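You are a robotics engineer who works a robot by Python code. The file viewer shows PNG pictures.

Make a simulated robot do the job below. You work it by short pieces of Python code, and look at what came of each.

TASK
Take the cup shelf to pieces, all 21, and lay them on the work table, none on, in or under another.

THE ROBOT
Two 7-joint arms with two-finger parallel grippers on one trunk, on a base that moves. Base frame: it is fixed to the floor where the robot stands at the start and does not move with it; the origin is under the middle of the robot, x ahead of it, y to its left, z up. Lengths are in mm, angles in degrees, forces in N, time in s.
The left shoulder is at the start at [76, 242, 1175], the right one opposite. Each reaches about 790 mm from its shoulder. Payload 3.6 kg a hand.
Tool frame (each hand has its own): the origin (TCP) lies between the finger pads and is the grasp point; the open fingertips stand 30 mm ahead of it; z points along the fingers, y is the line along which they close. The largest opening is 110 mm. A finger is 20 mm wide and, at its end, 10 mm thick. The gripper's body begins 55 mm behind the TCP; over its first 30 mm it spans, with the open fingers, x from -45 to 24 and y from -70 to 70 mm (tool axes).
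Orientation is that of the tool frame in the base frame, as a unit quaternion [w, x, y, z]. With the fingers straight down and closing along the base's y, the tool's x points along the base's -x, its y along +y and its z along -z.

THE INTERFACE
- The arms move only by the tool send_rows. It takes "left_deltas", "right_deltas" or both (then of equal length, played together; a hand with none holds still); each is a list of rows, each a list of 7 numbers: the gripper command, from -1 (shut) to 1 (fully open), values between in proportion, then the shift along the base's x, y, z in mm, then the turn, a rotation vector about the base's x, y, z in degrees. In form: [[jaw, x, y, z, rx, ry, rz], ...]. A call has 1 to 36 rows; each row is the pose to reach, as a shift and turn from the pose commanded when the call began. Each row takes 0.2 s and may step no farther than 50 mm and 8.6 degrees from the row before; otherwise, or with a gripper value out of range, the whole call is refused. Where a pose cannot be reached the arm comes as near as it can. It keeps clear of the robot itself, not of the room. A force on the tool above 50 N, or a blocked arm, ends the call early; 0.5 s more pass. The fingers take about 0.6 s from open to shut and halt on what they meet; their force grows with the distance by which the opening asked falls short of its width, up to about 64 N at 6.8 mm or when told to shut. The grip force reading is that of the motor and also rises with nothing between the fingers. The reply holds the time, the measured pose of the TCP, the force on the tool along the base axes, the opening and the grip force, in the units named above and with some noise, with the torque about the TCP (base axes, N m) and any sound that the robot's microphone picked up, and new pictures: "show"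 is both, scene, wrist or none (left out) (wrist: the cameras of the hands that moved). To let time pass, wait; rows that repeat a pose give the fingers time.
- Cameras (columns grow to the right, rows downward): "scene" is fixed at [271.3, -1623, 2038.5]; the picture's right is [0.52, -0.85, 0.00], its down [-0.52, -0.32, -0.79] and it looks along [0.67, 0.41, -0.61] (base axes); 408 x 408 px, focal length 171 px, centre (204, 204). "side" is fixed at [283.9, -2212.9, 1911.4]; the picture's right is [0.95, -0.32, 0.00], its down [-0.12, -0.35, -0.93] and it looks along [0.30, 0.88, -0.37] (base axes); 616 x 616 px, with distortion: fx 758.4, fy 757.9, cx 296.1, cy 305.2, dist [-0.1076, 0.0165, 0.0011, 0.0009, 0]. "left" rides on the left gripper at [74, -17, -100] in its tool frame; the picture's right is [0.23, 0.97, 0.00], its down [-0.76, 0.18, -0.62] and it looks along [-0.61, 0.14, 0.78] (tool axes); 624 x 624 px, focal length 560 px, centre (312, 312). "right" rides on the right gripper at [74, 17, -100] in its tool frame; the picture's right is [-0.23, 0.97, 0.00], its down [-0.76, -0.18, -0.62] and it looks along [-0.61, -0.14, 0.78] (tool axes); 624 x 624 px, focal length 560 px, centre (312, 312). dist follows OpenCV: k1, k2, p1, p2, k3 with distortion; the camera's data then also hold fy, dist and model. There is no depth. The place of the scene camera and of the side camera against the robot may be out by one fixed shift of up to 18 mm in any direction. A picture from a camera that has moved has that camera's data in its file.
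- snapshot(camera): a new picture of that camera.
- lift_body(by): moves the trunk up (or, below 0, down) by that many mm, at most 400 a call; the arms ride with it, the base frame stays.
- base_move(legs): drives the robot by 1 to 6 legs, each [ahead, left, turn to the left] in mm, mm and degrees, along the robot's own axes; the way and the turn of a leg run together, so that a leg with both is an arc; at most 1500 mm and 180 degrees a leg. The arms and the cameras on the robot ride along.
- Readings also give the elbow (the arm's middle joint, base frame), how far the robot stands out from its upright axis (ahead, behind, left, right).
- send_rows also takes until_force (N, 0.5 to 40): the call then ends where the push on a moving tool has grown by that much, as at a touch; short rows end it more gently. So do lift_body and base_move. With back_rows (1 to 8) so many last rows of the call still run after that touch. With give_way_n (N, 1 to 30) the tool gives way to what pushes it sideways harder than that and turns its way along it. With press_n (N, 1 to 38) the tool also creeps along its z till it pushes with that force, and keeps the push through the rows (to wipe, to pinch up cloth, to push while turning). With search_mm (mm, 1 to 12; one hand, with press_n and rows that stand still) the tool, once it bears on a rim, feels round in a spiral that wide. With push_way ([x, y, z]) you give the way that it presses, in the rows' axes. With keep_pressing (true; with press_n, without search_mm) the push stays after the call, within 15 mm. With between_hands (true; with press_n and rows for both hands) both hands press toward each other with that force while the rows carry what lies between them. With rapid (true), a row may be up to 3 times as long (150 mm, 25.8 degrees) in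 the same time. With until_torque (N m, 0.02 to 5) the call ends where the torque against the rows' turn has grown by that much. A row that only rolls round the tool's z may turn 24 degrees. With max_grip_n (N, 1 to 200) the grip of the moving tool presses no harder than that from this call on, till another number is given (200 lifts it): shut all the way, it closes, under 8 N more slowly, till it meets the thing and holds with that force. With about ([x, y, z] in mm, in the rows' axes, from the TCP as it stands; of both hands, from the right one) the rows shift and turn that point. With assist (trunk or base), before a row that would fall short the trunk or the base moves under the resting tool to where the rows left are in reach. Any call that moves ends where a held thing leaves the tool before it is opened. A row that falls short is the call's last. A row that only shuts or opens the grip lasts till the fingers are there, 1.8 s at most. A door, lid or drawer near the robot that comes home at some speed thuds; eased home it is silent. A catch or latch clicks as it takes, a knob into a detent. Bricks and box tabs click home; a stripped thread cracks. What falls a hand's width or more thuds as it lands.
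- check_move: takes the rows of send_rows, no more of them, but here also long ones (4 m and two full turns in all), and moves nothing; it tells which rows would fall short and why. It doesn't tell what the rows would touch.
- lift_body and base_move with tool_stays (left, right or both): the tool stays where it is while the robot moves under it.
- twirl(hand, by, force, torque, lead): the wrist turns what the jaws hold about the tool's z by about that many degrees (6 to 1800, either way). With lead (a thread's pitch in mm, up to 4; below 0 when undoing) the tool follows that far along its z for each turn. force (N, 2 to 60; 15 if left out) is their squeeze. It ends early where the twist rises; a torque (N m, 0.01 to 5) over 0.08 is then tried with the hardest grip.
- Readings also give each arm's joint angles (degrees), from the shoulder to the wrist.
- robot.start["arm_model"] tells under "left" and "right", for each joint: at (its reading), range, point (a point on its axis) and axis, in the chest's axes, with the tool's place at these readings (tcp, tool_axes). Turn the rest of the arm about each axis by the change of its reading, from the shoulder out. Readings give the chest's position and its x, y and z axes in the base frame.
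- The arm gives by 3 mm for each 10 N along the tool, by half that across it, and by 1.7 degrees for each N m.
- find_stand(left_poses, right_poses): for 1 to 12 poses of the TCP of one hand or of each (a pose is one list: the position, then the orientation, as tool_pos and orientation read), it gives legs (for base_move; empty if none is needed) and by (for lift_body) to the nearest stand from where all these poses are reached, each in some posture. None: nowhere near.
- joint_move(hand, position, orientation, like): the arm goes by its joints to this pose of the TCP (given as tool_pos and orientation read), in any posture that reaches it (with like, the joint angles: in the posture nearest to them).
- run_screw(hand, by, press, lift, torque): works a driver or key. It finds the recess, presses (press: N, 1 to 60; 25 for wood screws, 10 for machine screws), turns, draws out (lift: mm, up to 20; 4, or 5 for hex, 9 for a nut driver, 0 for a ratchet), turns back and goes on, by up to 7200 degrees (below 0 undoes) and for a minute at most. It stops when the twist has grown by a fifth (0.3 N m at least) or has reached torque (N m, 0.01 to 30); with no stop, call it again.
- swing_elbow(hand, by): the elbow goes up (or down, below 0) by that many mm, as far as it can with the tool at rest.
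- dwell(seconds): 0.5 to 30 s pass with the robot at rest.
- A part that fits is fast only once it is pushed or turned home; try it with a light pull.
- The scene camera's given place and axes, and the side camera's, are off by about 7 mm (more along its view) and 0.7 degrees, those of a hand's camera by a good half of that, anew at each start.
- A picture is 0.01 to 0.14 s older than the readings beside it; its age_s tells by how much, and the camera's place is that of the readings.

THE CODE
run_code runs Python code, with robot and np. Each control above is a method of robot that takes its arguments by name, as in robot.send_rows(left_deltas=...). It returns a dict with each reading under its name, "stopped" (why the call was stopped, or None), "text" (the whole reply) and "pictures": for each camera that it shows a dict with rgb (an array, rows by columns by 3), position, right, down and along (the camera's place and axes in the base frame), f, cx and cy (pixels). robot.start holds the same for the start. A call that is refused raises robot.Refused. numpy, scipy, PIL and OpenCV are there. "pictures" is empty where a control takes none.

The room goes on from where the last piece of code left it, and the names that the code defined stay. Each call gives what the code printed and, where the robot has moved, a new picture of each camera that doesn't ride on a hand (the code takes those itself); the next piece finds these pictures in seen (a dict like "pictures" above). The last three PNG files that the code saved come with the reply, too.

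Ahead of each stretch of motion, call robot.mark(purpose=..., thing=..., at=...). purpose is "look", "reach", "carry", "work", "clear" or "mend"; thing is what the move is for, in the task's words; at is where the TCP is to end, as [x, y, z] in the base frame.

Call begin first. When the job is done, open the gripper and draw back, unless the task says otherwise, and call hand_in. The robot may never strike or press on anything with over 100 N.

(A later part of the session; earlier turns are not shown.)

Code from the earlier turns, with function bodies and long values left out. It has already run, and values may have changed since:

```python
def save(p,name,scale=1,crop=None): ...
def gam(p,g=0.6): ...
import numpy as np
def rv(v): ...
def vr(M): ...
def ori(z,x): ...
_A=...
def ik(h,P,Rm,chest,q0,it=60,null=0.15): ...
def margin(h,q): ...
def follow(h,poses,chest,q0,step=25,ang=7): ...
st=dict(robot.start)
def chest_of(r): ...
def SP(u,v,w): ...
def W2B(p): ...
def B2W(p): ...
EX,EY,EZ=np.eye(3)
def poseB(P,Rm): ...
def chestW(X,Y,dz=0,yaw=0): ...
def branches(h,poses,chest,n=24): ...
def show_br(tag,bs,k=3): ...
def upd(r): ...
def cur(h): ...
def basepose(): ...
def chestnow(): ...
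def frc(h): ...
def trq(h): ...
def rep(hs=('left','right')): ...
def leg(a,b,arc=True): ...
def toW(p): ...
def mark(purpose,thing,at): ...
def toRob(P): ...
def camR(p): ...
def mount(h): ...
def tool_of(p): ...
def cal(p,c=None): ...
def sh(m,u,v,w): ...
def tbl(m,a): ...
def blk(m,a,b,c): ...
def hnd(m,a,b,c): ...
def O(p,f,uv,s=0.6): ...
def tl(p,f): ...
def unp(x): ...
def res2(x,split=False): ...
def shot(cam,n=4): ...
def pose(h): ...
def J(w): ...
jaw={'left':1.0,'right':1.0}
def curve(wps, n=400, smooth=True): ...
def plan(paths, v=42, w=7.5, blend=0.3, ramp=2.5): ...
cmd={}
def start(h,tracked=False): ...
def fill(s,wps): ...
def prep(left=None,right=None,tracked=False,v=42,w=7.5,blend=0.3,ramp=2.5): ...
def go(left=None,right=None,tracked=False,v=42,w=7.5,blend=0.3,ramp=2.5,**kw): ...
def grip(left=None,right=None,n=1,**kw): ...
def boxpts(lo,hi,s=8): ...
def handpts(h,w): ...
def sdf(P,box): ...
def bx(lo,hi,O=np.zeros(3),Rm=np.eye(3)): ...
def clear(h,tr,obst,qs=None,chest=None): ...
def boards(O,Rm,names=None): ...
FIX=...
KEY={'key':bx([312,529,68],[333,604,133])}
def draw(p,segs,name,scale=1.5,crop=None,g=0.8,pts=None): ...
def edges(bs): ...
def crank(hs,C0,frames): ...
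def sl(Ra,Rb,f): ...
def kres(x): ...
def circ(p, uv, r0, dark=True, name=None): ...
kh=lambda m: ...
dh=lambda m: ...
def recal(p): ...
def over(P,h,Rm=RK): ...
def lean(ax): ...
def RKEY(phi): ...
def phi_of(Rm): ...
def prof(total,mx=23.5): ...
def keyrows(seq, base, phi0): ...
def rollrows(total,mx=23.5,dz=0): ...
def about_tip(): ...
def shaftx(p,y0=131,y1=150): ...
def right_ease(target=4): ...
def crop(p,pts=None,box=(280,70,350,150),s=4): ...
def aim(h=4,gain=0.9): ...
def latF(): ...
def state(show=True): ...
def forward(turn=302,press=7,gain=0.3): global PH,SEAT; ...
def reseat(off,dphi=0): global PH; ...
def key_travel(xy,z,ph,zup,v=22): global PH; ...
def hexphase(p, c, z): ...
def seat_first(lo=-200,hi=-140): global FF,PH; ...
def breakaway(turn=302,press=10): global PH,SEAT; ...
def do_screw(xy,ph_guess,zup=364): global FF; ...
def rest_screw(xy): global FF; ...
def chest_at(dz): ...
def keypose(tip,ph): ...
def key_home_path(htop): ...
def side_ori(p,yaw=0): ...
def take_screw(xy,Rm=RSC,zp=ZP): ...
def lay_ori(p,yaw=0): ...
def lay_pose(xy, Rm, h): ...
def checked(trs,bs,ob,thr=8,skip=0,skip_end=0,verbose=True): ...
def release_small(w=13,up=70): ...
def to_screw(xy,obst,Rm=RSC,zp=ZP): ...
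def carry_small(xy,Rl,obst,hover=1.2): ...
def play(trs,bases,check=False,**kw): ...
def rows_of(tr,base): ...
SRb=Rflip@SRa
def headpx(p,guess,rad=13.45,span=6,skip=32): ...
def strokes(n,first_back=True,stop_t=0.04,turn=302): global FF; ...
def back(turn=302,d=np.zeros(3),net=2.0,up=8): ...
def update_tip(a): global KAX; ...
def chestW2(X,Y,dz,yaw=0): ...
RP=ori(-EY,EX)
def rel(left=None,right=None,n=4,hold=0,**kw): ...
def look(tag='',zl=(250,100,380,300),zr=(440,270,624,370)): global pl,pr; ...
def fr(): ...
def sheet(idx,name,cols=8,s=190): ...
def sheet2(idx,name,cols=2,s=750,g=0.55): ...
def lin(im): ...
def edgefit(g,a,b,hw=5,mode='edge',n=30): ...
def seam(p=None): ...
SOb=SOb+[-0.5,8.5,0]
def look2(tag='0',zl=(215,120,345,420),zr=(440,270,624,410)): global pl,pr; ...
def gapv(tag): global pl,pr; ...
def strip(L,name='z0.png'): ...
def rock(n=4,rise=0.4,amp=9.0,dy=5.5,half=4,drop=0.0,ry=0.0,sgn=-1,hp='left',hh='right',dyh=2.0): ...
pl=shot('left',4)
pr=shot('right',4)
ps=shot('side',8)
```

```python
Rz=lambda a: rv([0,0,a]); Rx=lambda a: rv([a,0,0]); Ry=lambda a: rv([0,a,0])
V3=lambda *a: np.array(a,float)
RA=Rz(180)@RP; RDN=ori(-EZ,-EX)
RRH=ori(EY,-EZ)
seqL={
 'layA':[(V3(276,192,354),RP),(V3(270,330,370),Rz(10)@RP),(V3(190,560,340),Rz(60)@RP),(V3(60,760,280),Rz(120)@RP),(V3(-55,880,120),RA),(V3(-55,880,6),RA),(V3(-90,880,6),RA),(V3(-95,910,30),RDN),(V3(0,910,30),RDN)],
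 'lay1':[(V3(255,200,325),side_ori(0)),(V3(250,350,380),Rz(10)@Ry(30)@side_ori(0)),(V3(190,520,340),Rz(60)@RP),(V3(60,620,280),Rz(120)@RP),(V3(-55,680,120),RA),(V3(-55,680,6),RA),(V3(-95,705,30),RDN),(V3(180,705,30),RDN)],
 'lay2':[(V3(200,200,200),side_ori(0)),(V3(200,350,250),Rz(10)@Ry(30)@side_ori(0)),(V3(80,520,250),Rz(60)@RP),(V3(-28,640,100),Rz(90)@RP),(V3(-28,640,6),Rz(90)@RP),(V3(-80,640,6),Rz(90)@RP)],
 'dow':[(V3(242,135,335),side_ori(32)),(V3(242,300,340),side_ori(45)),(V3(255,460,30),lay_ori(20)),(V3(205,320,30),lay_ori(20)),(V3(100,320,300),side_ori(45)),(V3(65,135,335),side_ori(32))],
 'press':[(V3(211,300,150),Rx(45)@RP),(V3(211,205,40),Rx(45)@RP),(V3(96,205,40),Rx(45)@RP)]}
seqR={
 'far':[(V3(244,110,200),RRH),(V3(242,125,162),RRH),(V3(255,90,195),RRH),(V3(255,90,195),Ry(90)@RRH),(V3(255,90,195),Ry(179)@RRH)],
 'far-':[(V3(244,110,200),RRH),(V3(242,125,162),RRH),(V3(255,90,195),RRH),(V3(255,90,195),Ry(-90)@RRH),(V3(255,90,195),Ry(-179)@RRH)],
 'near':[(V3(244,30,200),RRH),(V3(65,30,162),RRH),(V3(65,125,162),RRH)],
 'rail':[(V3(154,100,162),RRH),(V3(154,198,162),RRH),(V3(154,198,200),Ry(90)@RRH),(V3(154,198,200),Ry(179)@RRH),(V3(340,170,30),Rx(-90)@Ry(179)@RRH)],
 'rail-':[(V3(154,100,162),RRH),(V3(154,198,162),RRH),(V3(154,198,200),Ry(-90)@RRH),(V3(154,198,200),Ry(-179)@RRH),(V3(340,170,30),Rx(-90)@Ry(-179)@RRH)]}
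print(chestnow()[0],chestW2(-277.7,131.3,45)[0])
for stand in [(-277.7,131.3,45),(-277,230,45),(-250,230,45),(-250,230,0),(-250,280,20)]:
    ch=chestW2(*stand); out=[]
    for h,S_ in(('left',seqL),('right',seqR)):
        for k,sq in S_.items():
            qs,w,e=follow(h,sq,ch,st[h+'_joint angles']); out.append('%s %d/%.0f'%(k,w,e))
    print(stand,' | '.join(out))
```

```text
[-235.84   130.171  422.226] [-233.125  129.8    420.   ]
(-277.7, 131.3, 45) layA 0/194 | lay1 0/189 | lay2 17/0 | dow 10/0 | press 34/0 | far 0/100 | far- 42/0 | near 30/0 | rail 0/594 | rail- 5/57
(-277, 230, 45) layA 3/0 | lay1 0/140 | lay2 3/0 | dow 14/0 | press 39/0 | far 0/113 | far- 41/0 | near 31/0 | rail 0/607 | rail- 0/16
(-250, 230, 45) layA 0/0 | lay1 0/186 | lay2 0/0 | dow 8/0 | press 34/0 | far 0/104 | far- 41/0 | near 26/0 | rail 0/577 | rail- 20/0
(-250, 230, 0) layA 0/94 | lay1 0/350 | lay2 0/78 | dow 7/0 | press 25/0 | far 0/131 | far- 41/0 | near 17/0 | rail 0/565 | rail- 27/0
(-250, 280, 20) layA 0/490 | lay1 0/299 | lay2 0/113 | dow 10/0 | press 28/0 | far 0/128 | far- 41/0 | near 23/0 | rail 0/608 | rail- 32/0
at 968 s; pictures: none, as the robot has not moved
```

```python
np.set_printoptions(precision=1,suppress=True,linewidth=180)
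print(_A['left']['rng'].T, _A['right']['rng'].T)
def show(h,sq,ch,q0=None):
    q=np.array(st[h+'_joint angles'] if q0 is None else q0,float)
    for P_,R_ in sq:
        qs,w,e=follow(h,[(P_,R_)],ch,q); q=qs[-1]; print('  ',P_.round(0),q.round(0),round(w),round(e,1))
    return q
ch=chestW2(-277,230,45)
for k in('layA','lay1','lay2','dow'): print(k); show('left',seqL[k],ch)
```

```text
[[ -66.  -23. -147.    2. -164. -164. -172.]
 [ 170.  147.  147.  144.  164.  164.  172.]] [[ -66.  -23. -147.    2. -164. -164. -172.]
 [ 170.  147.  147.  144.  164.  164.  172.]]
layA
   [276. 192. 354.] [ 83.  27. -79.  79. -27.  46. -10.] 50 0.0
   [270. 330. 370.] [ 78.  49. -72.  93. -30.  45.  -4.] 51 0.0
   [190. 560. 340.] [-33.  74.  31. 129.  11.   0. -27.] 15 0.0
   [ 60. 760. 280.] [-32.  23.  44. 140.   7. -37. -38.] 3 0.0
   [-55. 880. 120.] [  2.  -7.  54. 107. -67. -43.  -4.] 5 0.0
   [-55. 880.   6.] [ -3.   2.  42.  81. -81. -56.  35.] 17 0.0
   [-90. 880.   6.] [-10.   2.  41.  85. -76. -57.  37.] 25 0.0
   [-95. 910.  30.] [  13.   28.   71.   80.   57. -139.  -19.] 24 0.0
   [  0. 910.  30.] [  21.   32.   57.   69.   52. -131.  -13.] 27 0.0
lay1
   [255. 200. 325.] [ 67.  26. -60.  84. -54.  50. -87.] 49 0.0
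   [250. 350. 380.] [ 67.  51. -55.  98. -45.  49. -53.] 46 0.0
   [190. 520. 340.] [-16.  74.  13. 134.   7. -10. -20.] 10 0.0
   [ 60. 620. 280.] [-33.  16.  14. 144. -23. -56. -23.] 0 140.0
   [-55. 680. 120.] [-22.  -6.   8. 123. -62. -96.  26.] 1 0.0
   [-55. 680.   6.] [ -18.   -2.    6.   97.  -60. -102.   50.] 18 0.0
   [-95. 705.  30.] [ -16.    9.   49.  125.   87. -150.   27.] 12 0.0
   [180. 705.  30.] [  29.   50.  -20.   79.   88. -110.   40.] 21 0.0
lay2
   [200. 200. 200.] [  49.   27.  -60.   88.  -55.   48. -101.] 50 0.0
   [200. 350. 250.] [ 44.  52. -51. 103. -43.  47. -71.] 41 0.0
   [ 80. 520. 250.] [-49.  51.  25. 141.   7.   7. -52.] 3 0.0
   [-28. 640. 100.] [-51.  11.  27. 118. -19.  34. -61.] 4 0.0
   [-28. 640.   6.] [-39.   9.  23.  96. -27.  48. -69.] 18 0.0
   [-80. 640.   6.] [-45.   7.  25.  95. -28.  57. -72.] 21 0.0
dow
   [242. 135. 335.] [ 95.  19. -83.  83. -75.  52. -51.] 42 0.0
   [242. 300. 340.] [100.  39. -84.  92. -79.  74. -63.] 45 0.0
   [255. 460.  30.] [  82.   21. -107.   47. -106.   99.   -5.] 40 0.0
   [205. 320.  30.] [  81.   12. -105.   61. -108.   95.   18.] 35 0.0
   [100. 320. 300.] [ 89.  57. -78. 128. -91.  64. -40.] 16 0.0
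   [ 65. 135. 335.] [  89.   26.  -79.  125. -115.   50.   -1.] 15 0.0
at 968 s; pictures: none, as the robot has not moved
```

```python
def pathA(Yt,zt=6):
    return [(V3(276,215,362),RP),(V3(262,400,340),RP),(V3(170,520,215),Rz(30)@RP),(V3(30,(560+Yt)/2,95),Rz(85)@RP),(V3(-45,Yt-25,45),Rz(140)@RP),(V3(-55,Yt,25),RA),(V3(-55,Yt,zt),RA),(V3(-92,Yt,zt),RA),(V3(-110,Yt+30,18),Rz(90)@Rx(18)@RP),(V3(-20,Yt+30,18),Rz(90)@Rx(18)@RP)]
for stand,Yt in [((-277.7,131.3,45),880),((-277,230,45),880),((-277,230,100),880),((-277,230,45),680),((-277,131,45),680)]:
    print(stand,Yt); show('left',pathA(Yt),chestW2(*stand))
```

```text
(-277.7, 131.3, 45) 880
   [276. 215. 362.] [ 84.  42. -79.  81. -27.  61. -16.] 63 0.0
   [262. 400. 340.] [ 75.  56. -69.  68. -41.  95. -31.] 63 0.0
   [170. 520. 215.] [ 34.  83. -58.  88.  -6.  71. -56.] 56 0.0
   [ 30. 720.  95.] [   2.   87.  -75.   82.   54.   96. -113.] 53 0.0
   [-45. 855.  45.] [  -5.   78.  -66.   77.  106.   98. -127.] 45 0.0
   [-55. 880.  25.] [   5.   67.  -54.   68.  133.  106. -155.] 17 0.0
   [-55. 880.   6.] [   6.   62.  -52.   62.  131.  102. -154.] 17 0.0
   [-92. 880.   6.] [  -1.   65.  -51.   66.  132.  105. -150.] 20 0.0
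   [-110.  910.   18.] [ -6.  59. -49.   8.  13.  96. -62.] 6 54.5
   [-20. 910.  18.] [  8.  59. -22.   6. -22.  88. -53.] 4 46.9
(-277, 230, 45) 880
   [276. 215. 362.] [ 84.  30. -79.  80. -27.  48.  -9.] 53 0.0
   [262. 400. 340.] [ 74.  51. -69.  80. -36.  74. -20.] 56 0.0
   [170. 520. 215.] [ 26.  79. -49. 105.  -0.  48. -52.] 39 0.0
   [ 30. 720.  95.] [  -7.   88.  -66.  102.   59.   94. -132.] 34 0.0
   [-45. 855.  45.] [ -12.   77.  -59.   96.   95.  116. -150.] 22 0.0
   [-55. 880.  25.] [   4.   66.  -56.   87.  115.  135. -172.] 0 5.3
   [-55. 880.   6.] [   7.   63.  -60.   81.  118.  133. -170.] 1 0.0
   [-92. 880.   6.] [   5.   66.  -64.   85.  119.  135. -165.] 4 0.0
   [-110.  910.   18.] [-16.  77. -75.  54.  53. 100. -97.] 11 0.0
   [-20. 910.  18.] [ -7.  79. -68.  56.  52.  81. -88.] 52 0.0
(-277, 230, 100) 880
   [276. 215. 362.] [ 76.  27. -79.  72. -28.  54. -18.] 50 0.0
   [262. 400. 340.] [ 68.  46. -70.  71. -37.  80. -29.] 53 0.0
   [170. 520. 215.] [ 22.  69. -49.  94.  -9.  53. -52.] 50 0.0
   [ 30. 720.  95.] [ -37.   63.  -16.   89.   44.   66. -113.] 29 0.0
   [-45. 855.  45.] [ -30.   23.   19.   81.   63.   47. -135.] 25 0.0
   [-55. 880.  25.] [   7.   -3.   58.   68.   44.   46. -155.] 17 0.0
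   [-55. 880.   6.] [  11.   -2.   63.   62.   32.   47. -147.] 20 0.0
   [-92. 880.   6.] [   9.   -5.   69.   66.   27.   41. -139.] 18 0.0
   [-110.  910.   18.] [-25.  48.   4.  29. -19.  82. -67.] 17 0.0
   [-20. 910.  18.] [-15.  50.   1.  32. -19.  69. -59.] 29 0.0
(-277, 230, 45) 680
   [276. 215. 362.] [ 84.  30. -79.  80. -27.  48.  -9.] 53 0.0
   [262. 400. 340.] [ 74.  51. -69.  80. -36.  74. -20.] 56 0.0
   [170. 520. 215.] [ 26.  79. -49. 105.  -0.  48. -52.] 39 0.0
   [ 30. 620.  95.] [ -16.   80.  -55.  116.   62.   88. -150.] 22 0.0
   [-45. 655.  45.] [ -40.   14.   -3.  114.   64.   73. -172.] 0 7.4
   [-55. 680.  25.] [ -10.  -23.   32.  102.   47.   65. -172.] 0 52.5
   [-55. 680.   6.] [ -10.  -23.   32.   97.   45.   69. -172.] 0 28.2
   [-92. 680.   6.] [ -17.  -23.   29.  100.   48.   70. -172.] 0 14.0
   [-110.  710.   18.] [-65.  32.  19. 102.  12.  40. -83.] 1 0.0
   [-20. 710.  18.] [-51.  33.  20. 104.   6.  23. -69.] 5 0.0
(-277, 131, 45) 680
   [276. 215. 362.] [ 84.  42. -79.  81. -27.  61. -16.] 63 0.0
   [262. 400. 340.] [ 75.  56. -69.  68. -40.  95. -30.] 63 0.0
   [170. 520. 215.] [ 34.  83. -58.  88.  -6.  71. -56.] 56 0.0
   [ 30. 620.  95.] [   3.   88.  -76.  102.   59.   95. -133.] 39 0.0
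   [-45. 655.  45.] [ -21.   66.  -46.  108.   78.  128. -172.] 0 9.3
   [-55. 680.  25.] [  -3.  -19.   46.   97.   57.   51. -172.] 0 36.7
   [-55. 680.   6.] [   2.  -21.   52.   93.   48.   48. -166.] 2 0.0
   [-92. 680.   6.] [  -0.  -23.   58.   96.   45.   42. -159.] 0 13.1
   [-110.  710.   18.] [-59.  38.  26.  83.  -3.  50. -66.] 0 3.6
   [-20. 710.  18.] [-47.  40.  26.  85. -11.  36. -52.] 10 0.0
at 968 s; pictures: none, as the robot has not moved
```

```python
import dis,io
def brief(f):
    out=[]
    for i in dis.get_instructions(f):
        if i.opname.startswith(('LOAD','STORE','COMPARE','BINARY_OP','POP_JUMP')) and i.argrepr: out.append(('=' if i.opname.startswith('STORE') else '?' if 'JUMP' in i.opname else '')+i.argrepr.replace('NULL + ','').replace('NULL|self + ','.')[:30])
    return ' '.join(out)
print(brief(prep)); print(); print(brief(go)); print(); print(brief(handpts)); print(); print(brief(clear)); print(); print(brief(grip))
```

```text
'left' left 'right' right h wp =h, wp wp ?to L2 h fill + NULL start + NULL h isinstance + NULL tracked bool ?to L3 tracked h, tracked wp =paths =h =wp plan + NULL paths, v w, blend ramp paths items + NULL|self h p =h, p h, p 0 =p =h =wp =h =p =h

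prep + NULL left, right tracked, v w, blend ramp =trs, b play + NULL trs, b kw

h 'left' bool(==) ?to L1 -1 1 =s np vstack + NULL|self boxpts + NULL -10 w 2 / 5 10 w 2 / 10 + 30 5 boxpts + NULL -10 w 2 / -55 10 w 2 / 15 + 5 5 =f np vstack + NULL|self f, f (1, -1, 1) * np vstack + NULL|self boxpts + NULL (-24, -70, -115) (24, 70, -55) boxpts + NULL (-48, -25, -125) (-24, 25, -55) _wr boxpts + NULL 60 s 17 * 22 - -135 105 s 17 * 22 + -85 ('finger', 'body', 'cam')

=best enumerate + NULL tr =i =P, Rm =j handpts + NULL h, j 1 + 55 * items + NULL|self k x =k, x k, P x, Rm T @ + =parts =k =x parts k =k, k 0 =off =k qs ?to L6 fk + NULL h, qs i chest 2 =pts np linspace + NULL|self pts 3 pts 5 25 parts 'arm' 50 off 'arm' parts items + NULL|self =k, X obst items + NULL|self =n =b sdf + NULL X b min + NULL|self off, k - =d d best get + NULL|self k n (1000000000.0,) 0 bool(<) ?to L9 d i best, k n sorted + NULL best items + NULL|self <code object <lambda> at 0x7fa ('key',) None 6 k d i =k =d =i d 60 bool(<) ?to L14 k round + NULL float + NULL d 1 i =i =d =k =x =k =k =i =d =k

=a 'left' left 'right' right =h, j j ?to L2 j 0 0 0 0 0 0 n * a, h '_deltas' + j jaw h upd + NULL robot send_rows () a kw
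at 968 s; pictures: none, as the robot has not moved
```

```python
print(brief(start))
def obs(names=('B','top','bot','rail')):
    o=dict(FIX); o.update(KEY); b=boards(SOb,SRb); o.update({k:b[k] for k in names})
    for k in names:
        if k!='B': c,Rm,hf=o[k]; o[k]=(c+[0,0,5],Rm,hf+[0,5,0])
    o['screws']=bx([52,325,-3],[180,450,8]); o.update(LAID); return o
LAID={}
def heldclear(tr,lo,hi,ob,skip=0,skip_end=0):
    X=np.array([[x,y,z] for x in np.linspace(lo[0],hi[0],13) for y in(lo[1],hi[1]) for z in np.linspace(lo[2],hi[2],9)]); best={}
    for i,(P_,R_,j) in enumerate(tr):
        if i<skip or i>=len(tr)-skip_end: continue
        Y_=P_+X@R_.T
        for n,b in ob.items():
            d=sdf(Y_,b).min()
            if d<best.get(n,(1e9,))[0]: best[n]=(round(float(d),1),i)
    return sorted([(n,v) for n,v in best.items() if v[0]<80],key=lambda x:x[1][0])
print(FIX)
cmd['left']=pose('left'); jaw['left']=-1
RA6=Rz(174)@RP
PA=V3(-52,872,5.5)
wl=[(V3(276,235,368),RP),(V3(262,420,352),Rz(3)@RP),(V3(150,545,250),Rz(35)@RP),(V3(25,705,105),Rz(88)@RP),(V3(-42,PA[1]-25,62),Rz(142)@RP),(PA+[0,0,42],RA6)]
trs,bs=prep(wl,v=40,w=7,ramp=2.5)
ob=obs(); ob['robot']=bx([-480,-150,-300],[-115,400,460])
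print(heldclear(trs['left'],(-238,-8,-50),(12,8,110),ob))
print(checked(trs,bs,obs(),thr=10))
```

```text
tracked ?to L1 h cmd ?to L1 cmd h pose + NULL h =p, p 0 copy + NULL|self p 1 copy + NULL|self jaw h
{'table': (array([318. , 585. , -12.8]), array([[1., 0., 0.],
       [0., 1., 0.],
       [0., 0., 1.]]), array([318. , 585. ,  12.2])), 'block': (array([279., 568.,  34.]), array([[1., 0., 0.],
       [0., 1., 0.],
       [0., 0., 1.]]), array([95., 35., 34.])), 'driver': (array([236., 568., 139.]), array([[1., 0., 0.],
       [0., 1., 0.],
       [0., 0., 1.]]), array([15., 15., 71.])), 'box': (array([  57.5, 1082.5,   37.5]), array([[1., 0., 0.],
       [0., 1., 0.],
       [0., 0., 1.]]), array([57.5, 67.5, 37.5]))}
[('block', (7.9, 23)), ('driver', (20.7, 14)), ('bot', (20.7, 0)), ('rail', (22.7, 0)), ('top', (26.1, 0)), ('box', (38.3, 33)), ('table', (40.2, 33)), ('robot', (55.8, 14))]
left 34 margin 19 err 0.0 [   3.   73.  -57.   77.  131.  108. -153.] [(('body', 'driver'), 24.0, 9), (('body', 'table'), 25.3, 33), (('body', 'top'), 25.3, 0), (('finger', 'top'), 26.8, 0)]
True
at 968 s; pictures: scene, side
```

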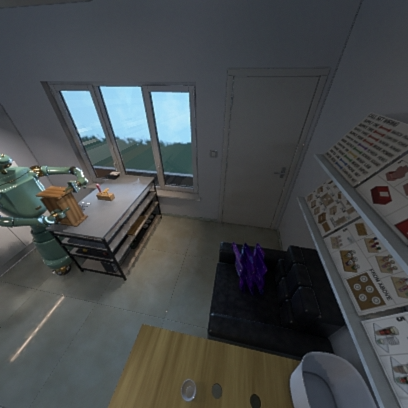

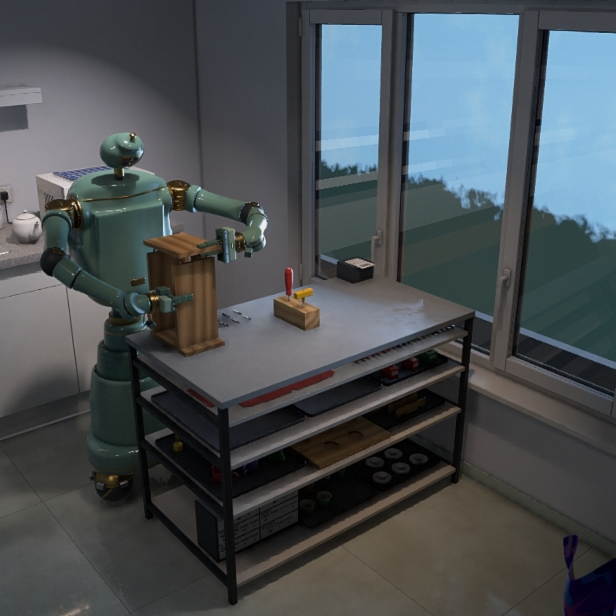

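```python
wl=[(V3(274,235,372),RP),(V3(250,410,368),Rz(3)@RP),(V3(130,540,280),Rz(35)@RP),(V3(5,715,150),Rz(88)@RP),(V3(-45,PA[1]-20,100),Rz(142)@RP),(PA+[0,0,42],RA6)]
trs,bs=prep(wl,v=40,w=7,ramp=2.5)
hc=heldclear(trs['left'],(-238,-8,-50),(12,8,110),ob); print(hc)
mark('carry','top side panel',PA)
if checked(trs,bs,obs(),thr=15) and hc[0][1][0]>15:
    r=play(trs,bs); fr(); print(pose('left')[0],vr(pose('left')[1]@RA6.T),st['left_joint angles'])
    pl=shot('left',4); t,R=pose('left')
    draw(pl,edges([FIX['table'],FIX['box'],(t+R@[-113,0,30],R,V3(125,8,80))]),'l.png',1.5)
    pr=shot('right',2)
    ps=shot('side',8); save(gam(ps,0.7),'s.png',4,(120,200,400,380))
```

```text
[('bot', (21.8, 0)), ('rail', (23.8, 0)), ('top', (27.2, 0)), ('box', (38.3, 32)), ('table', (40.2, 32)), ('robot', (41.1, 12)), ('driver', (45.0, 14)), ('block', (51.5, 22))]
left 33 margin 20 err 0.0 [   8.   73.  -63.   77.  133.  108. -152.] [(('body', 'top'), 25.2, 0), (('body', 'table'), 25.3, 32), (('finger', 'top'), 27.2, 0), (('arm', 'table'), 36.5, 32)]
  left [-51.6 872.5  46.9] F [-0.5 -0.3 -4.9] M [-0.1  0.5  0. ] z [ 0.1  1.  -0. ] x [-1.   0.1  0. ] w 15.6
  right [246.7 109.  192. ] F [ 8.4  6.8 29.4] M [ 0.2 -0.1 -0.1] z [-0.   1.  -0.1] x [ 0.  -0.1 -1. ] w 15.8
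[-52.  872.3  48.5] [-0.5  0.1 -0.1] [47.9, 73.8, -116.5, 77.2, 146.5, 109.2, -140.9]
at 976 s; pictures: scene, side, l.png, s.png
```

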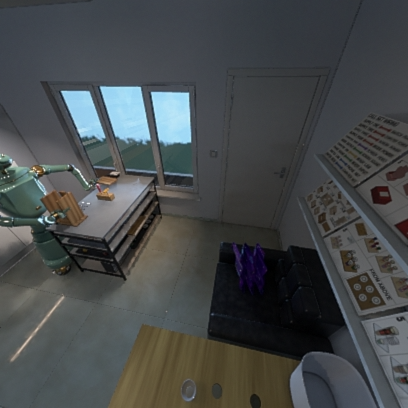

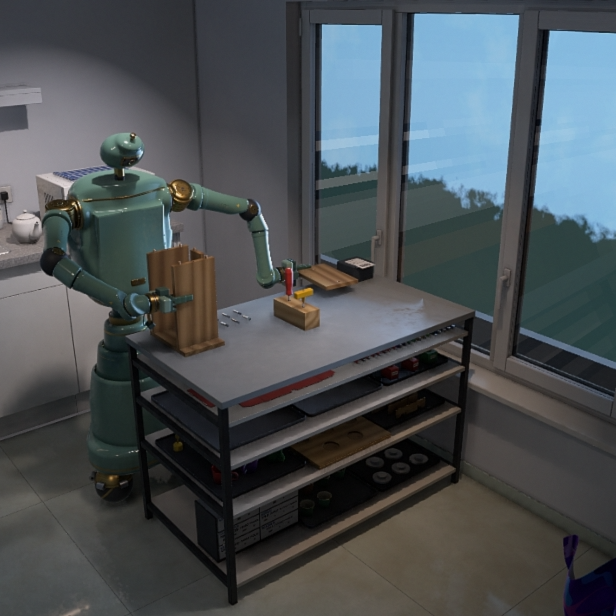

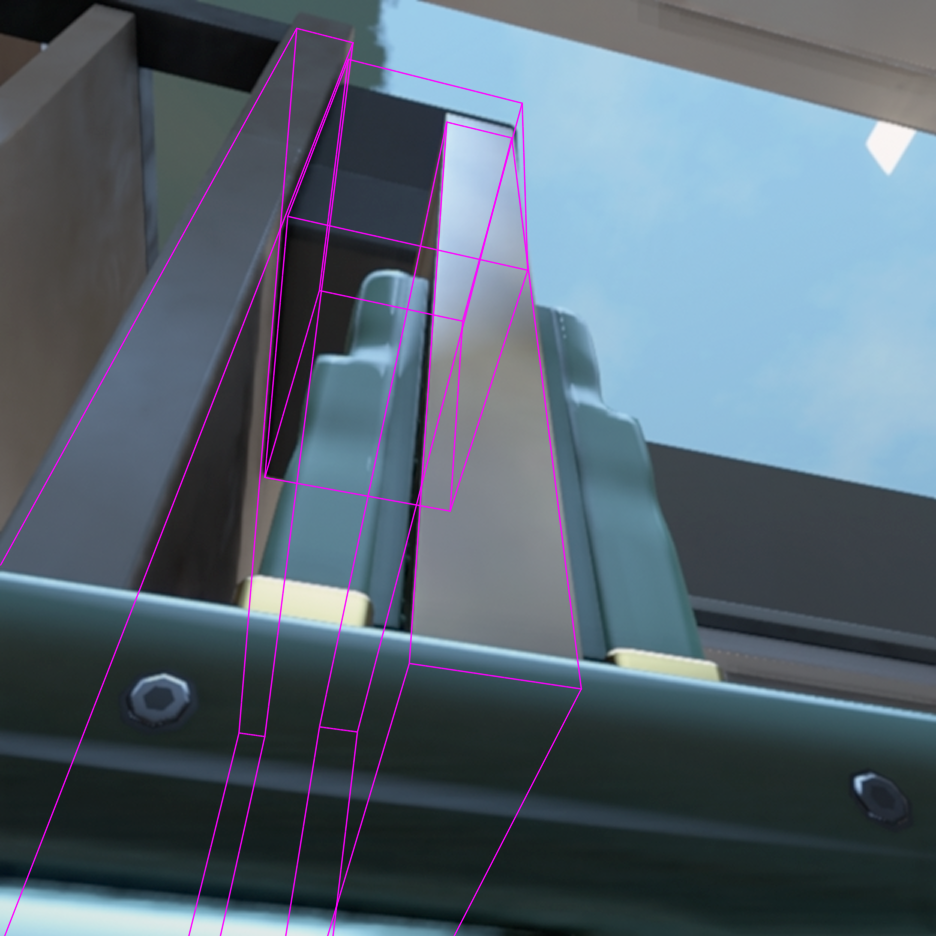

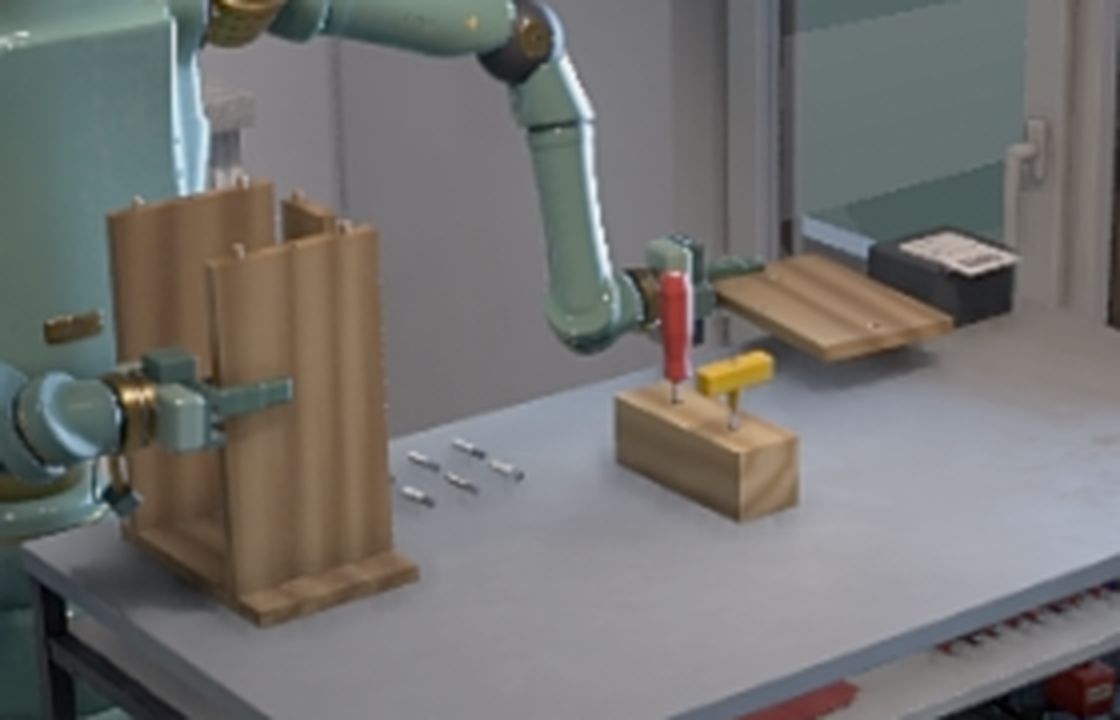

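```python
np.set_printoptions(precision=2,suppress=True,linewidth=180)
r=go([(PA+[0,0,9],RA6)],v=20,ramp=1.5)
r=go([(PA+[0,0,-5],RA6)],tracked=True,v=3,ramp=1,until_force=4.5); fr(); print(r['stopped'],pose('left')[0],vr(pose('left')[1]@RA6.T))
```

```text
STOP: stopped in row 5 (left hand): the force on the tool changed by as much as was asked; the commanded pose now lies on the row's line, as far along as the tool got
  left [-51.6 873.1   5.5] F [ 0.3  1.3 -4.7] M [-0.07  0.54  0.02] z [0.1  0.99 0.  ] x [-0.99  0.1  -0.01] w 15.6
  right [247.  109.  192.8] F [-0.6  1.1 -5.4] M [-0.03  0.18 -0.22] z [ 0.    1.   -0.07] x [ 0.   -0.07 -1.  ] w 15.8
stopped in row 5 (left hand): the force on the tool changed by as much as was asked; the commanded pose now lies on the row's line, as far along as the tool got [-50.38 872.29   6.49] [ 0.06 -0.59  0.1 ]
at 979 s; pictures: scene, side
```

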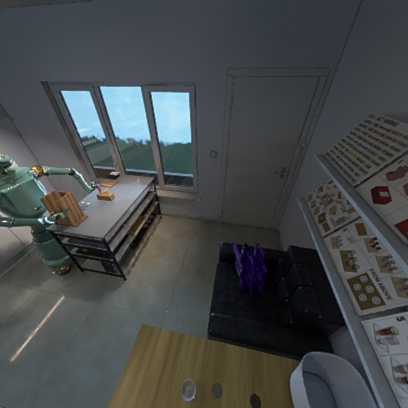

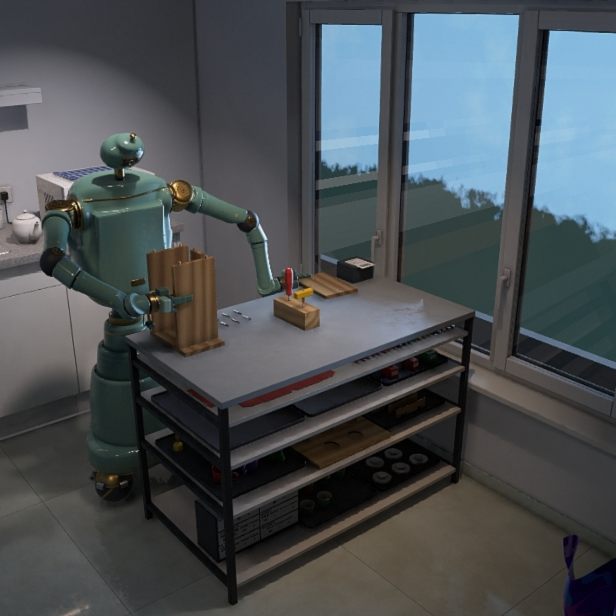

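```python
mark('clear','top side panel',[-105,865,30])
r=rel(left=[0,0,-1.2],n=1)
grip(left=J(32),n=1); fr()
t,R=pose('left'); print(t)
def push_ori(p,yaw=90): return Rz(yaw)@Rx(p)@RP
RPU=push_ori(35); zpu=2+30*np.sin(np.radians(35))+10*np.cos(np.radians(35))
wl=[(t+[-42,3,0],RA6,J(32)),(V3(-118,868,20),push_ori(15,135),J(10)),(V3(-108,865,zpu),RPU,-1)]
trs,bs=prep(wl,v=[22,35,35],w=7.5,ramp=2)
ob=obs(); ob['A']=(t+RA6@[-113,0,30],RA6,V3(125,8,80))
if checked(trs,bs,ob,thr=5):
    r=play(trs,bs); fr(); print(pose('left')[0],st['left_joint angles'])
    pl=shot('left',4); draw(pl,edges([FIX['table'],FIX['box'],ob['A']]),'l.png',1.5)
```

```text
['stops so far: 1, the hardest at 53 N']
  left [-52.5 872.    4.4] F [-0.7  0.7  0.4] M [0.02 0.   0.01] z [0.1  0.99 0.01] x [-0.99  0.1   0.  ] w 31.8
  right [247.3 108.5 192.8] F [-0.4  1.9 -7.8] M [ 0.25  0.06 -0.32] z [ 0.    1.   -0.07] x [ 0.   -0.07 -1.  ] w 15.8
[-51.65 871.61   5.46]
left 17 margin 17 err 0.0 [-14.  83. -76.  48.  49.  80. -75.] [(('body', 'A'), 5.3, 0), (('finger', 'A'), 7.6, 0), (('body', 'table'), 18.0, 0), (('arm', 'table'), 29.9, 0)]
  left [-107.8  865.6   25. ] F [-0.1 -0.6  0.6] M [-0.03  0.03 -0.02] z [ 0.82  0.01 -0.58] x [-0.01  1.   -0.  ] w 0.1
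  right [247.3 108.5 193.1] F [-0.6 -0.1 -7. ] M [ 0.16  0.18 -0.04] z [ 0.    1.   -0.07] x [ 0.   -0.07 -1.  ] w 15.8
[-109.25  866.     25.47] [23.6, 81.4, -125.8, 47.9, 58.9, 87.2, -78.6]
at 986 s; pictures: scene, side, l.png
```

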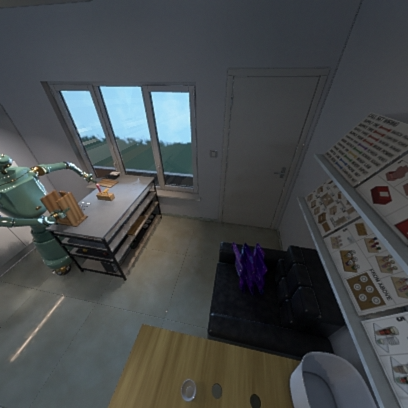

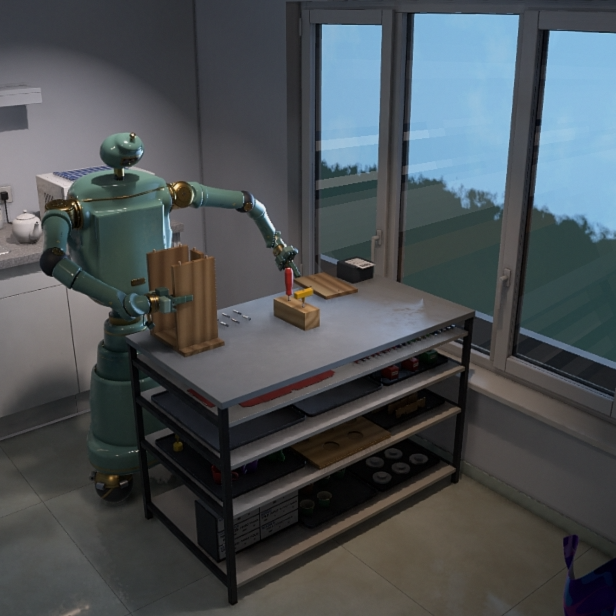

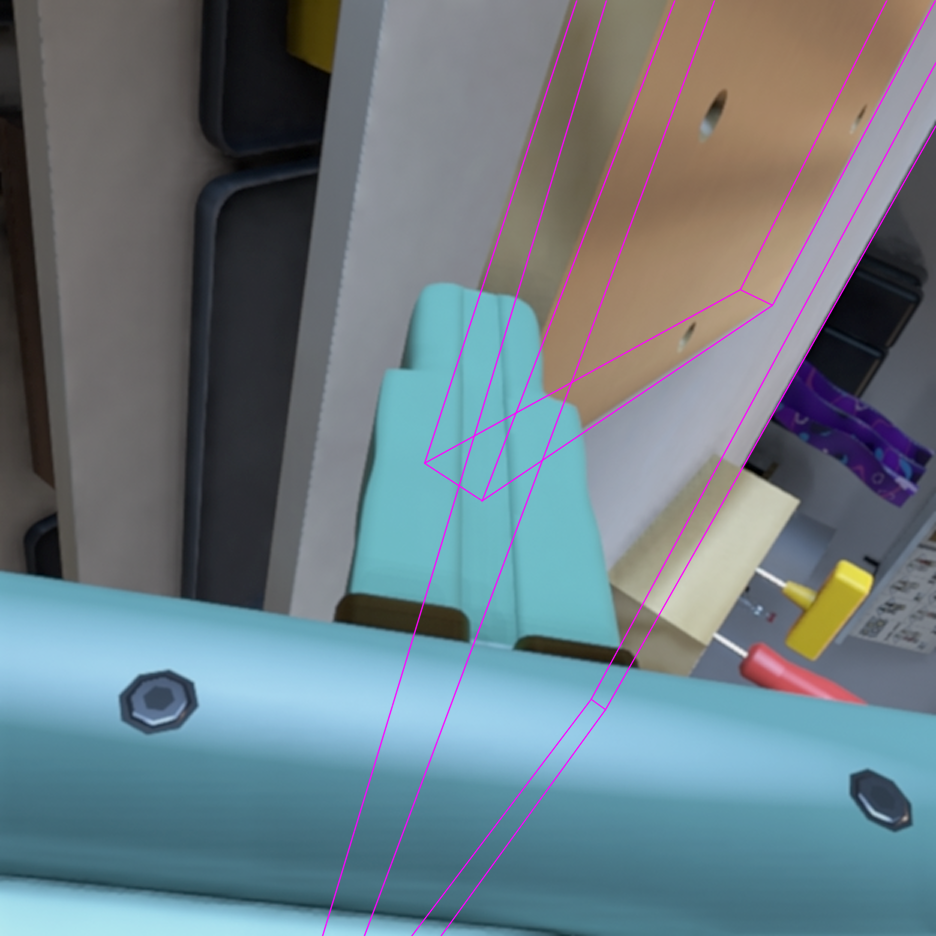

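```python
mark('work','top side panel',[-12,865,zpu])
r=go([(V3(-12,865,zpu+0.5),RPU)],v=12,ramp=1.5,until_force=14); fr(); print(r['stopped'],pose('left')[0])
pl=shot('left',4); draw(pl,edges([FIX['table'],FIX['box'],bx([15,810,-2],[265,970,14])]),'l.png',1.5)
ps=shot('side',8); draw(ps,edges([bx([15,810,-2],[265,970,14])]),'s.png',4,(120,200,400,380))
```

```text
left [-11.7 864.7  27.9] F [-1.7 -1.   1.5] M [ 0.   -0.02  0.04] z [ 0.82  0.   -0.57] x [-0.  1.  0.] w 0.1
  right [248.  107.5 193.1] F [-1.1 -0.9 -4.9] M [-0.44  0.29 -0.2 ] z [ 0.    1.   -0.07] x [ 0.   -0.07 -1.  ] w 15.8
None [-12.76 864.11  28.75]
at 990 s; pictures: scene, side, l.png, s.png
```

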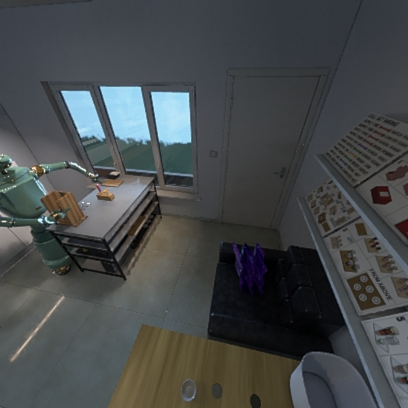

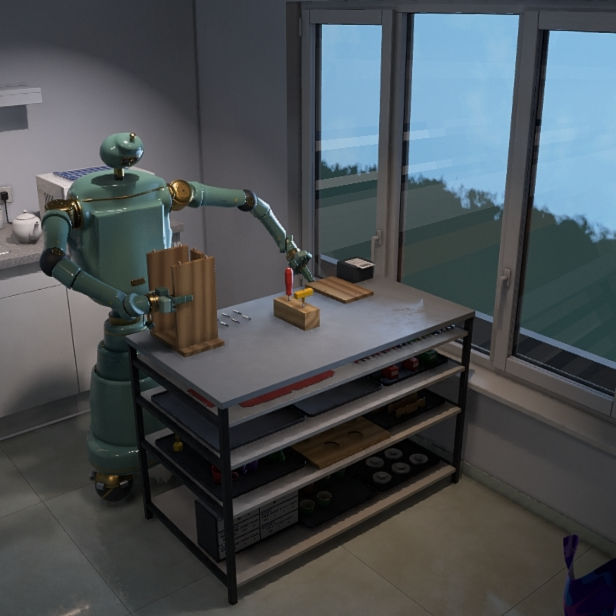

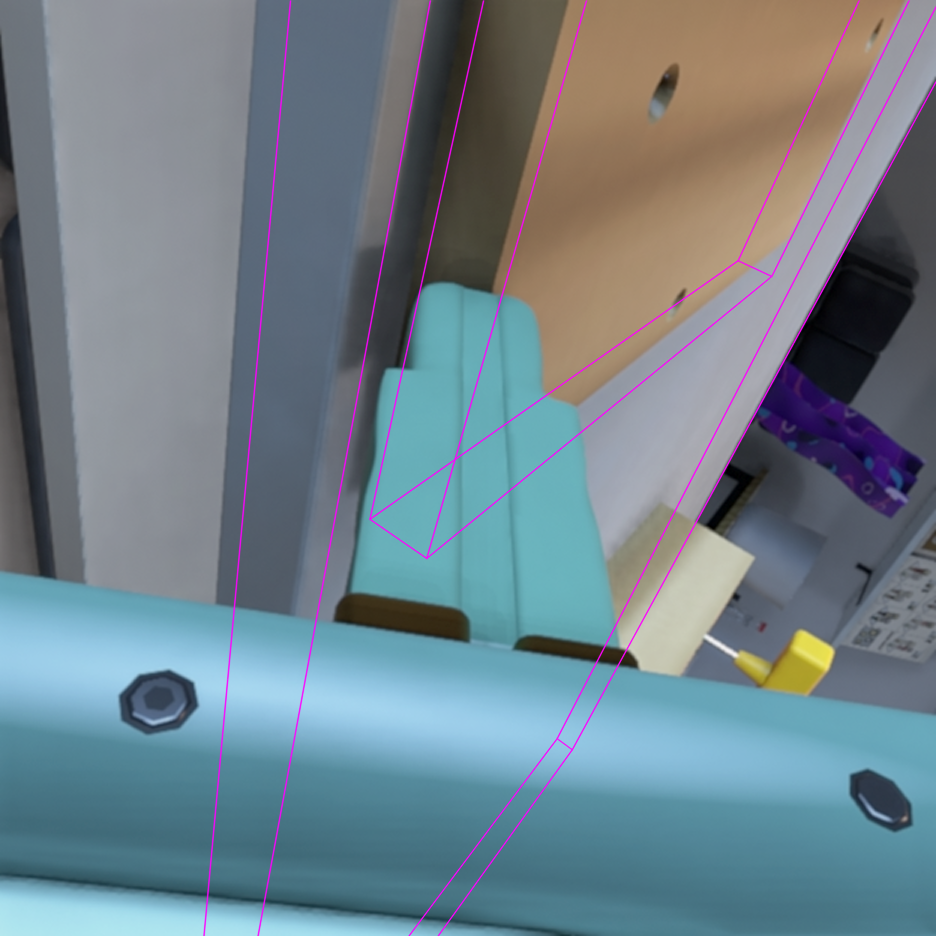

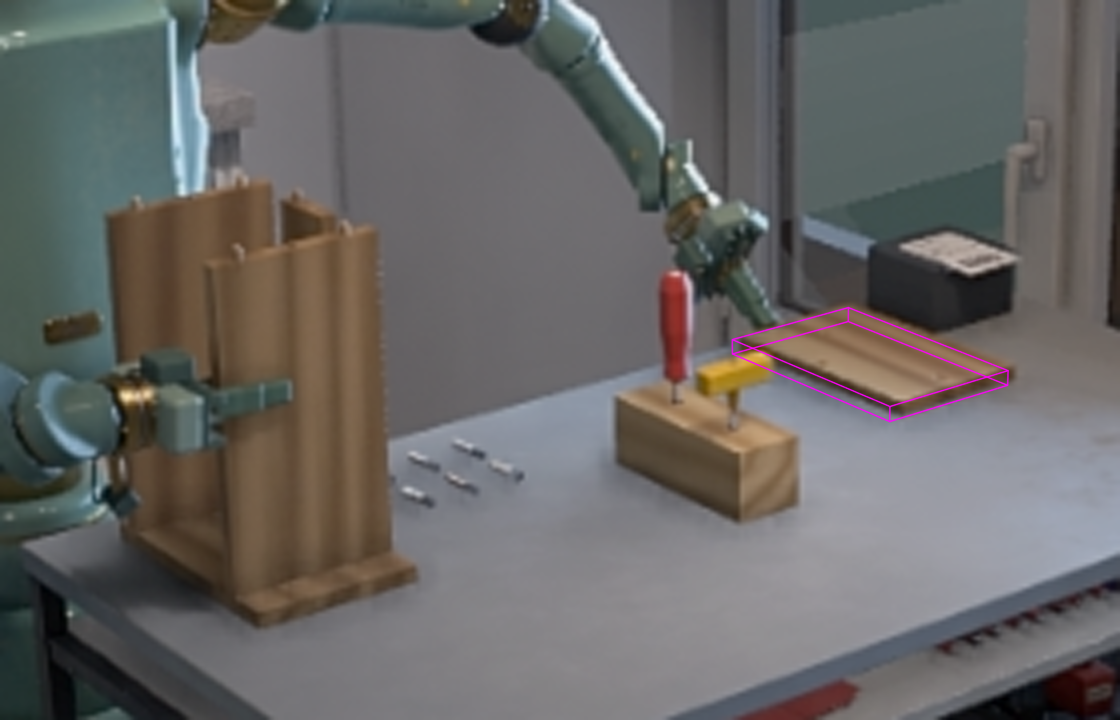

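```python
LAID['A']=bx([10,818,-3],[265,985,14])
pr=shot('right',4); b=boards(SOb,SRb); print(pose('right')[0])
draw(pr,edges([b['top'],b['rail']]),'r.png',1.5,g=0.6)
draw(ps,edges([b[k] for k in('B','top','bot','rail')]),'s.png',7,(135,230,235,365))
```

```text
[250.01 109.36 193.94]
at 990 s; pictures: r.png, s.png
```

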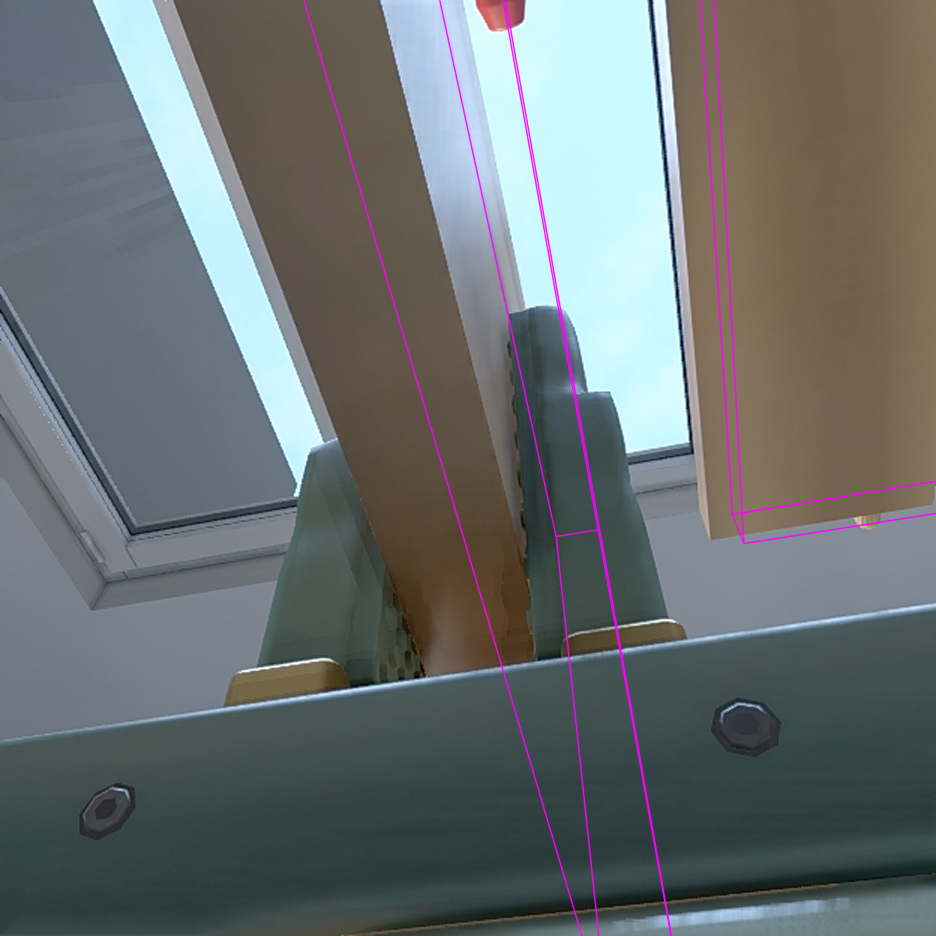

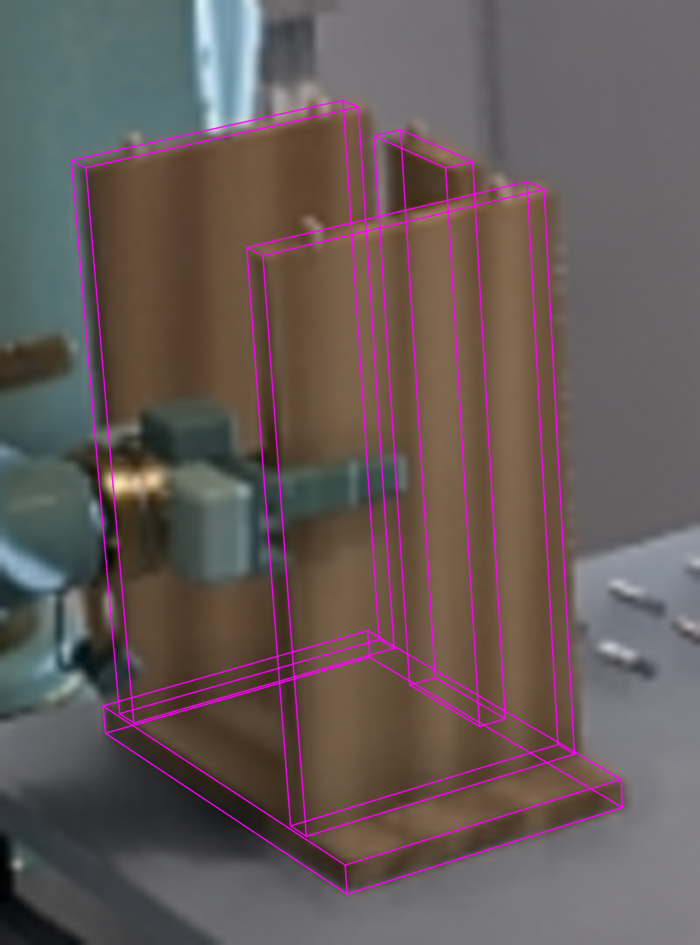

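```python
SOb=SOb+[8.5,-1,0]
RD=side_ori(32); THING='dowel'
def dowel_pose(top,Rm=RD,s=1.5,h=1.3,prot=10.0):
    # top: the middle of the dowel's free end. The finger's lower tip corner goes s beyond the axis, h over the board's end
    fwd=Rm[:,2].copy(); fwd[2]=0; fwd/=np.linalg.norm(fwd)
    corner=top+fwd*s+[0,0,h-prot]
    return corner-Rm@np.array([-10,0,30.])
d1=V3(250,203,322.5); Pg=dowel_pose(d1); pre=Pg-RD[:,2]*35+[0,0,8]
tr_,Rr_=pose('right')
mark('reach','dowel',Pg)
grip(right=J(28),n=1)
t,R=pose('left')
wl=[(t+[-15,-15,45],RPU,-1),(V3(60,660,250),sl(RPU,RD,.35),J(12)),(V3(215,420,375),sl(RPU,RD,.85),J(22)),(pre,RD,J(24))]
PRF=V3(tr_[0],126,162)
wr=[(V3(tr_[0],115,185),sl(Rr_,RRH,.3),J(28)),(V3(tr_[0],122,170),sl(Rr_,RRH,.7),J(28)),(PRF,RRH,J(28)),(PRF,RRH,J(24))]
trs,bs=prep(wl,wr)
o=obs()
if checked(trs,bs,o,thr=3):
    r=play(trs,bs); grip(right=-1); fr(); print(pose('left')[0],pose('right')[0],st['left_joint angles'])
    pl=shot('left',6); b=boards(SOb,SRb); draw(pl,edges([b['top'],b['rail'],b['bot']]),'l.png',1.5,pts=[d1])
```

```text
left 26 margin 31 err 0.0 [ 82.  44. -59.  89. -82.  83. -74.] [(('finger', 'A'), 7.2, 0), (('finger', 'table'), 16.0, 0), (('finger', 'top'), 17.9, 25), (('finger', 'rail'), 36.6, 25)]
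right 26 margin 41 err 0.0 [ 58.  25. -71.  66. -39.  61.  57.] [(('finger', 'top'), 3.0, 25), (('body', 'top'), 7.3, 24), (('cam', 'top'), 37.8, 24), (('cam', 'B'), 57.6, 24)]
  left [250.1 252.  362.4] F [ 0.8  0.5 -0.3] M [-0.02  0.01  0.02] z [-0.   -0.85 -0.53] x [-0.01 -0.53  0.85] w 23.1
  right [250.2 124.7 158.3] F [-3.2  0.5  0.7] M [ 0.    0.07 -0.14] z [-0.    1.   -0.01] x [ 0.   -0.01 -1.  ] w 15.4
[250.05 250.94 362.2 ] [250.16 126.35 159.66] [79.0, 42.3, -55.0, 88.5, -85.9, 85.8, -74.0]
at 998 s; pictures: scene, side, l.png
```

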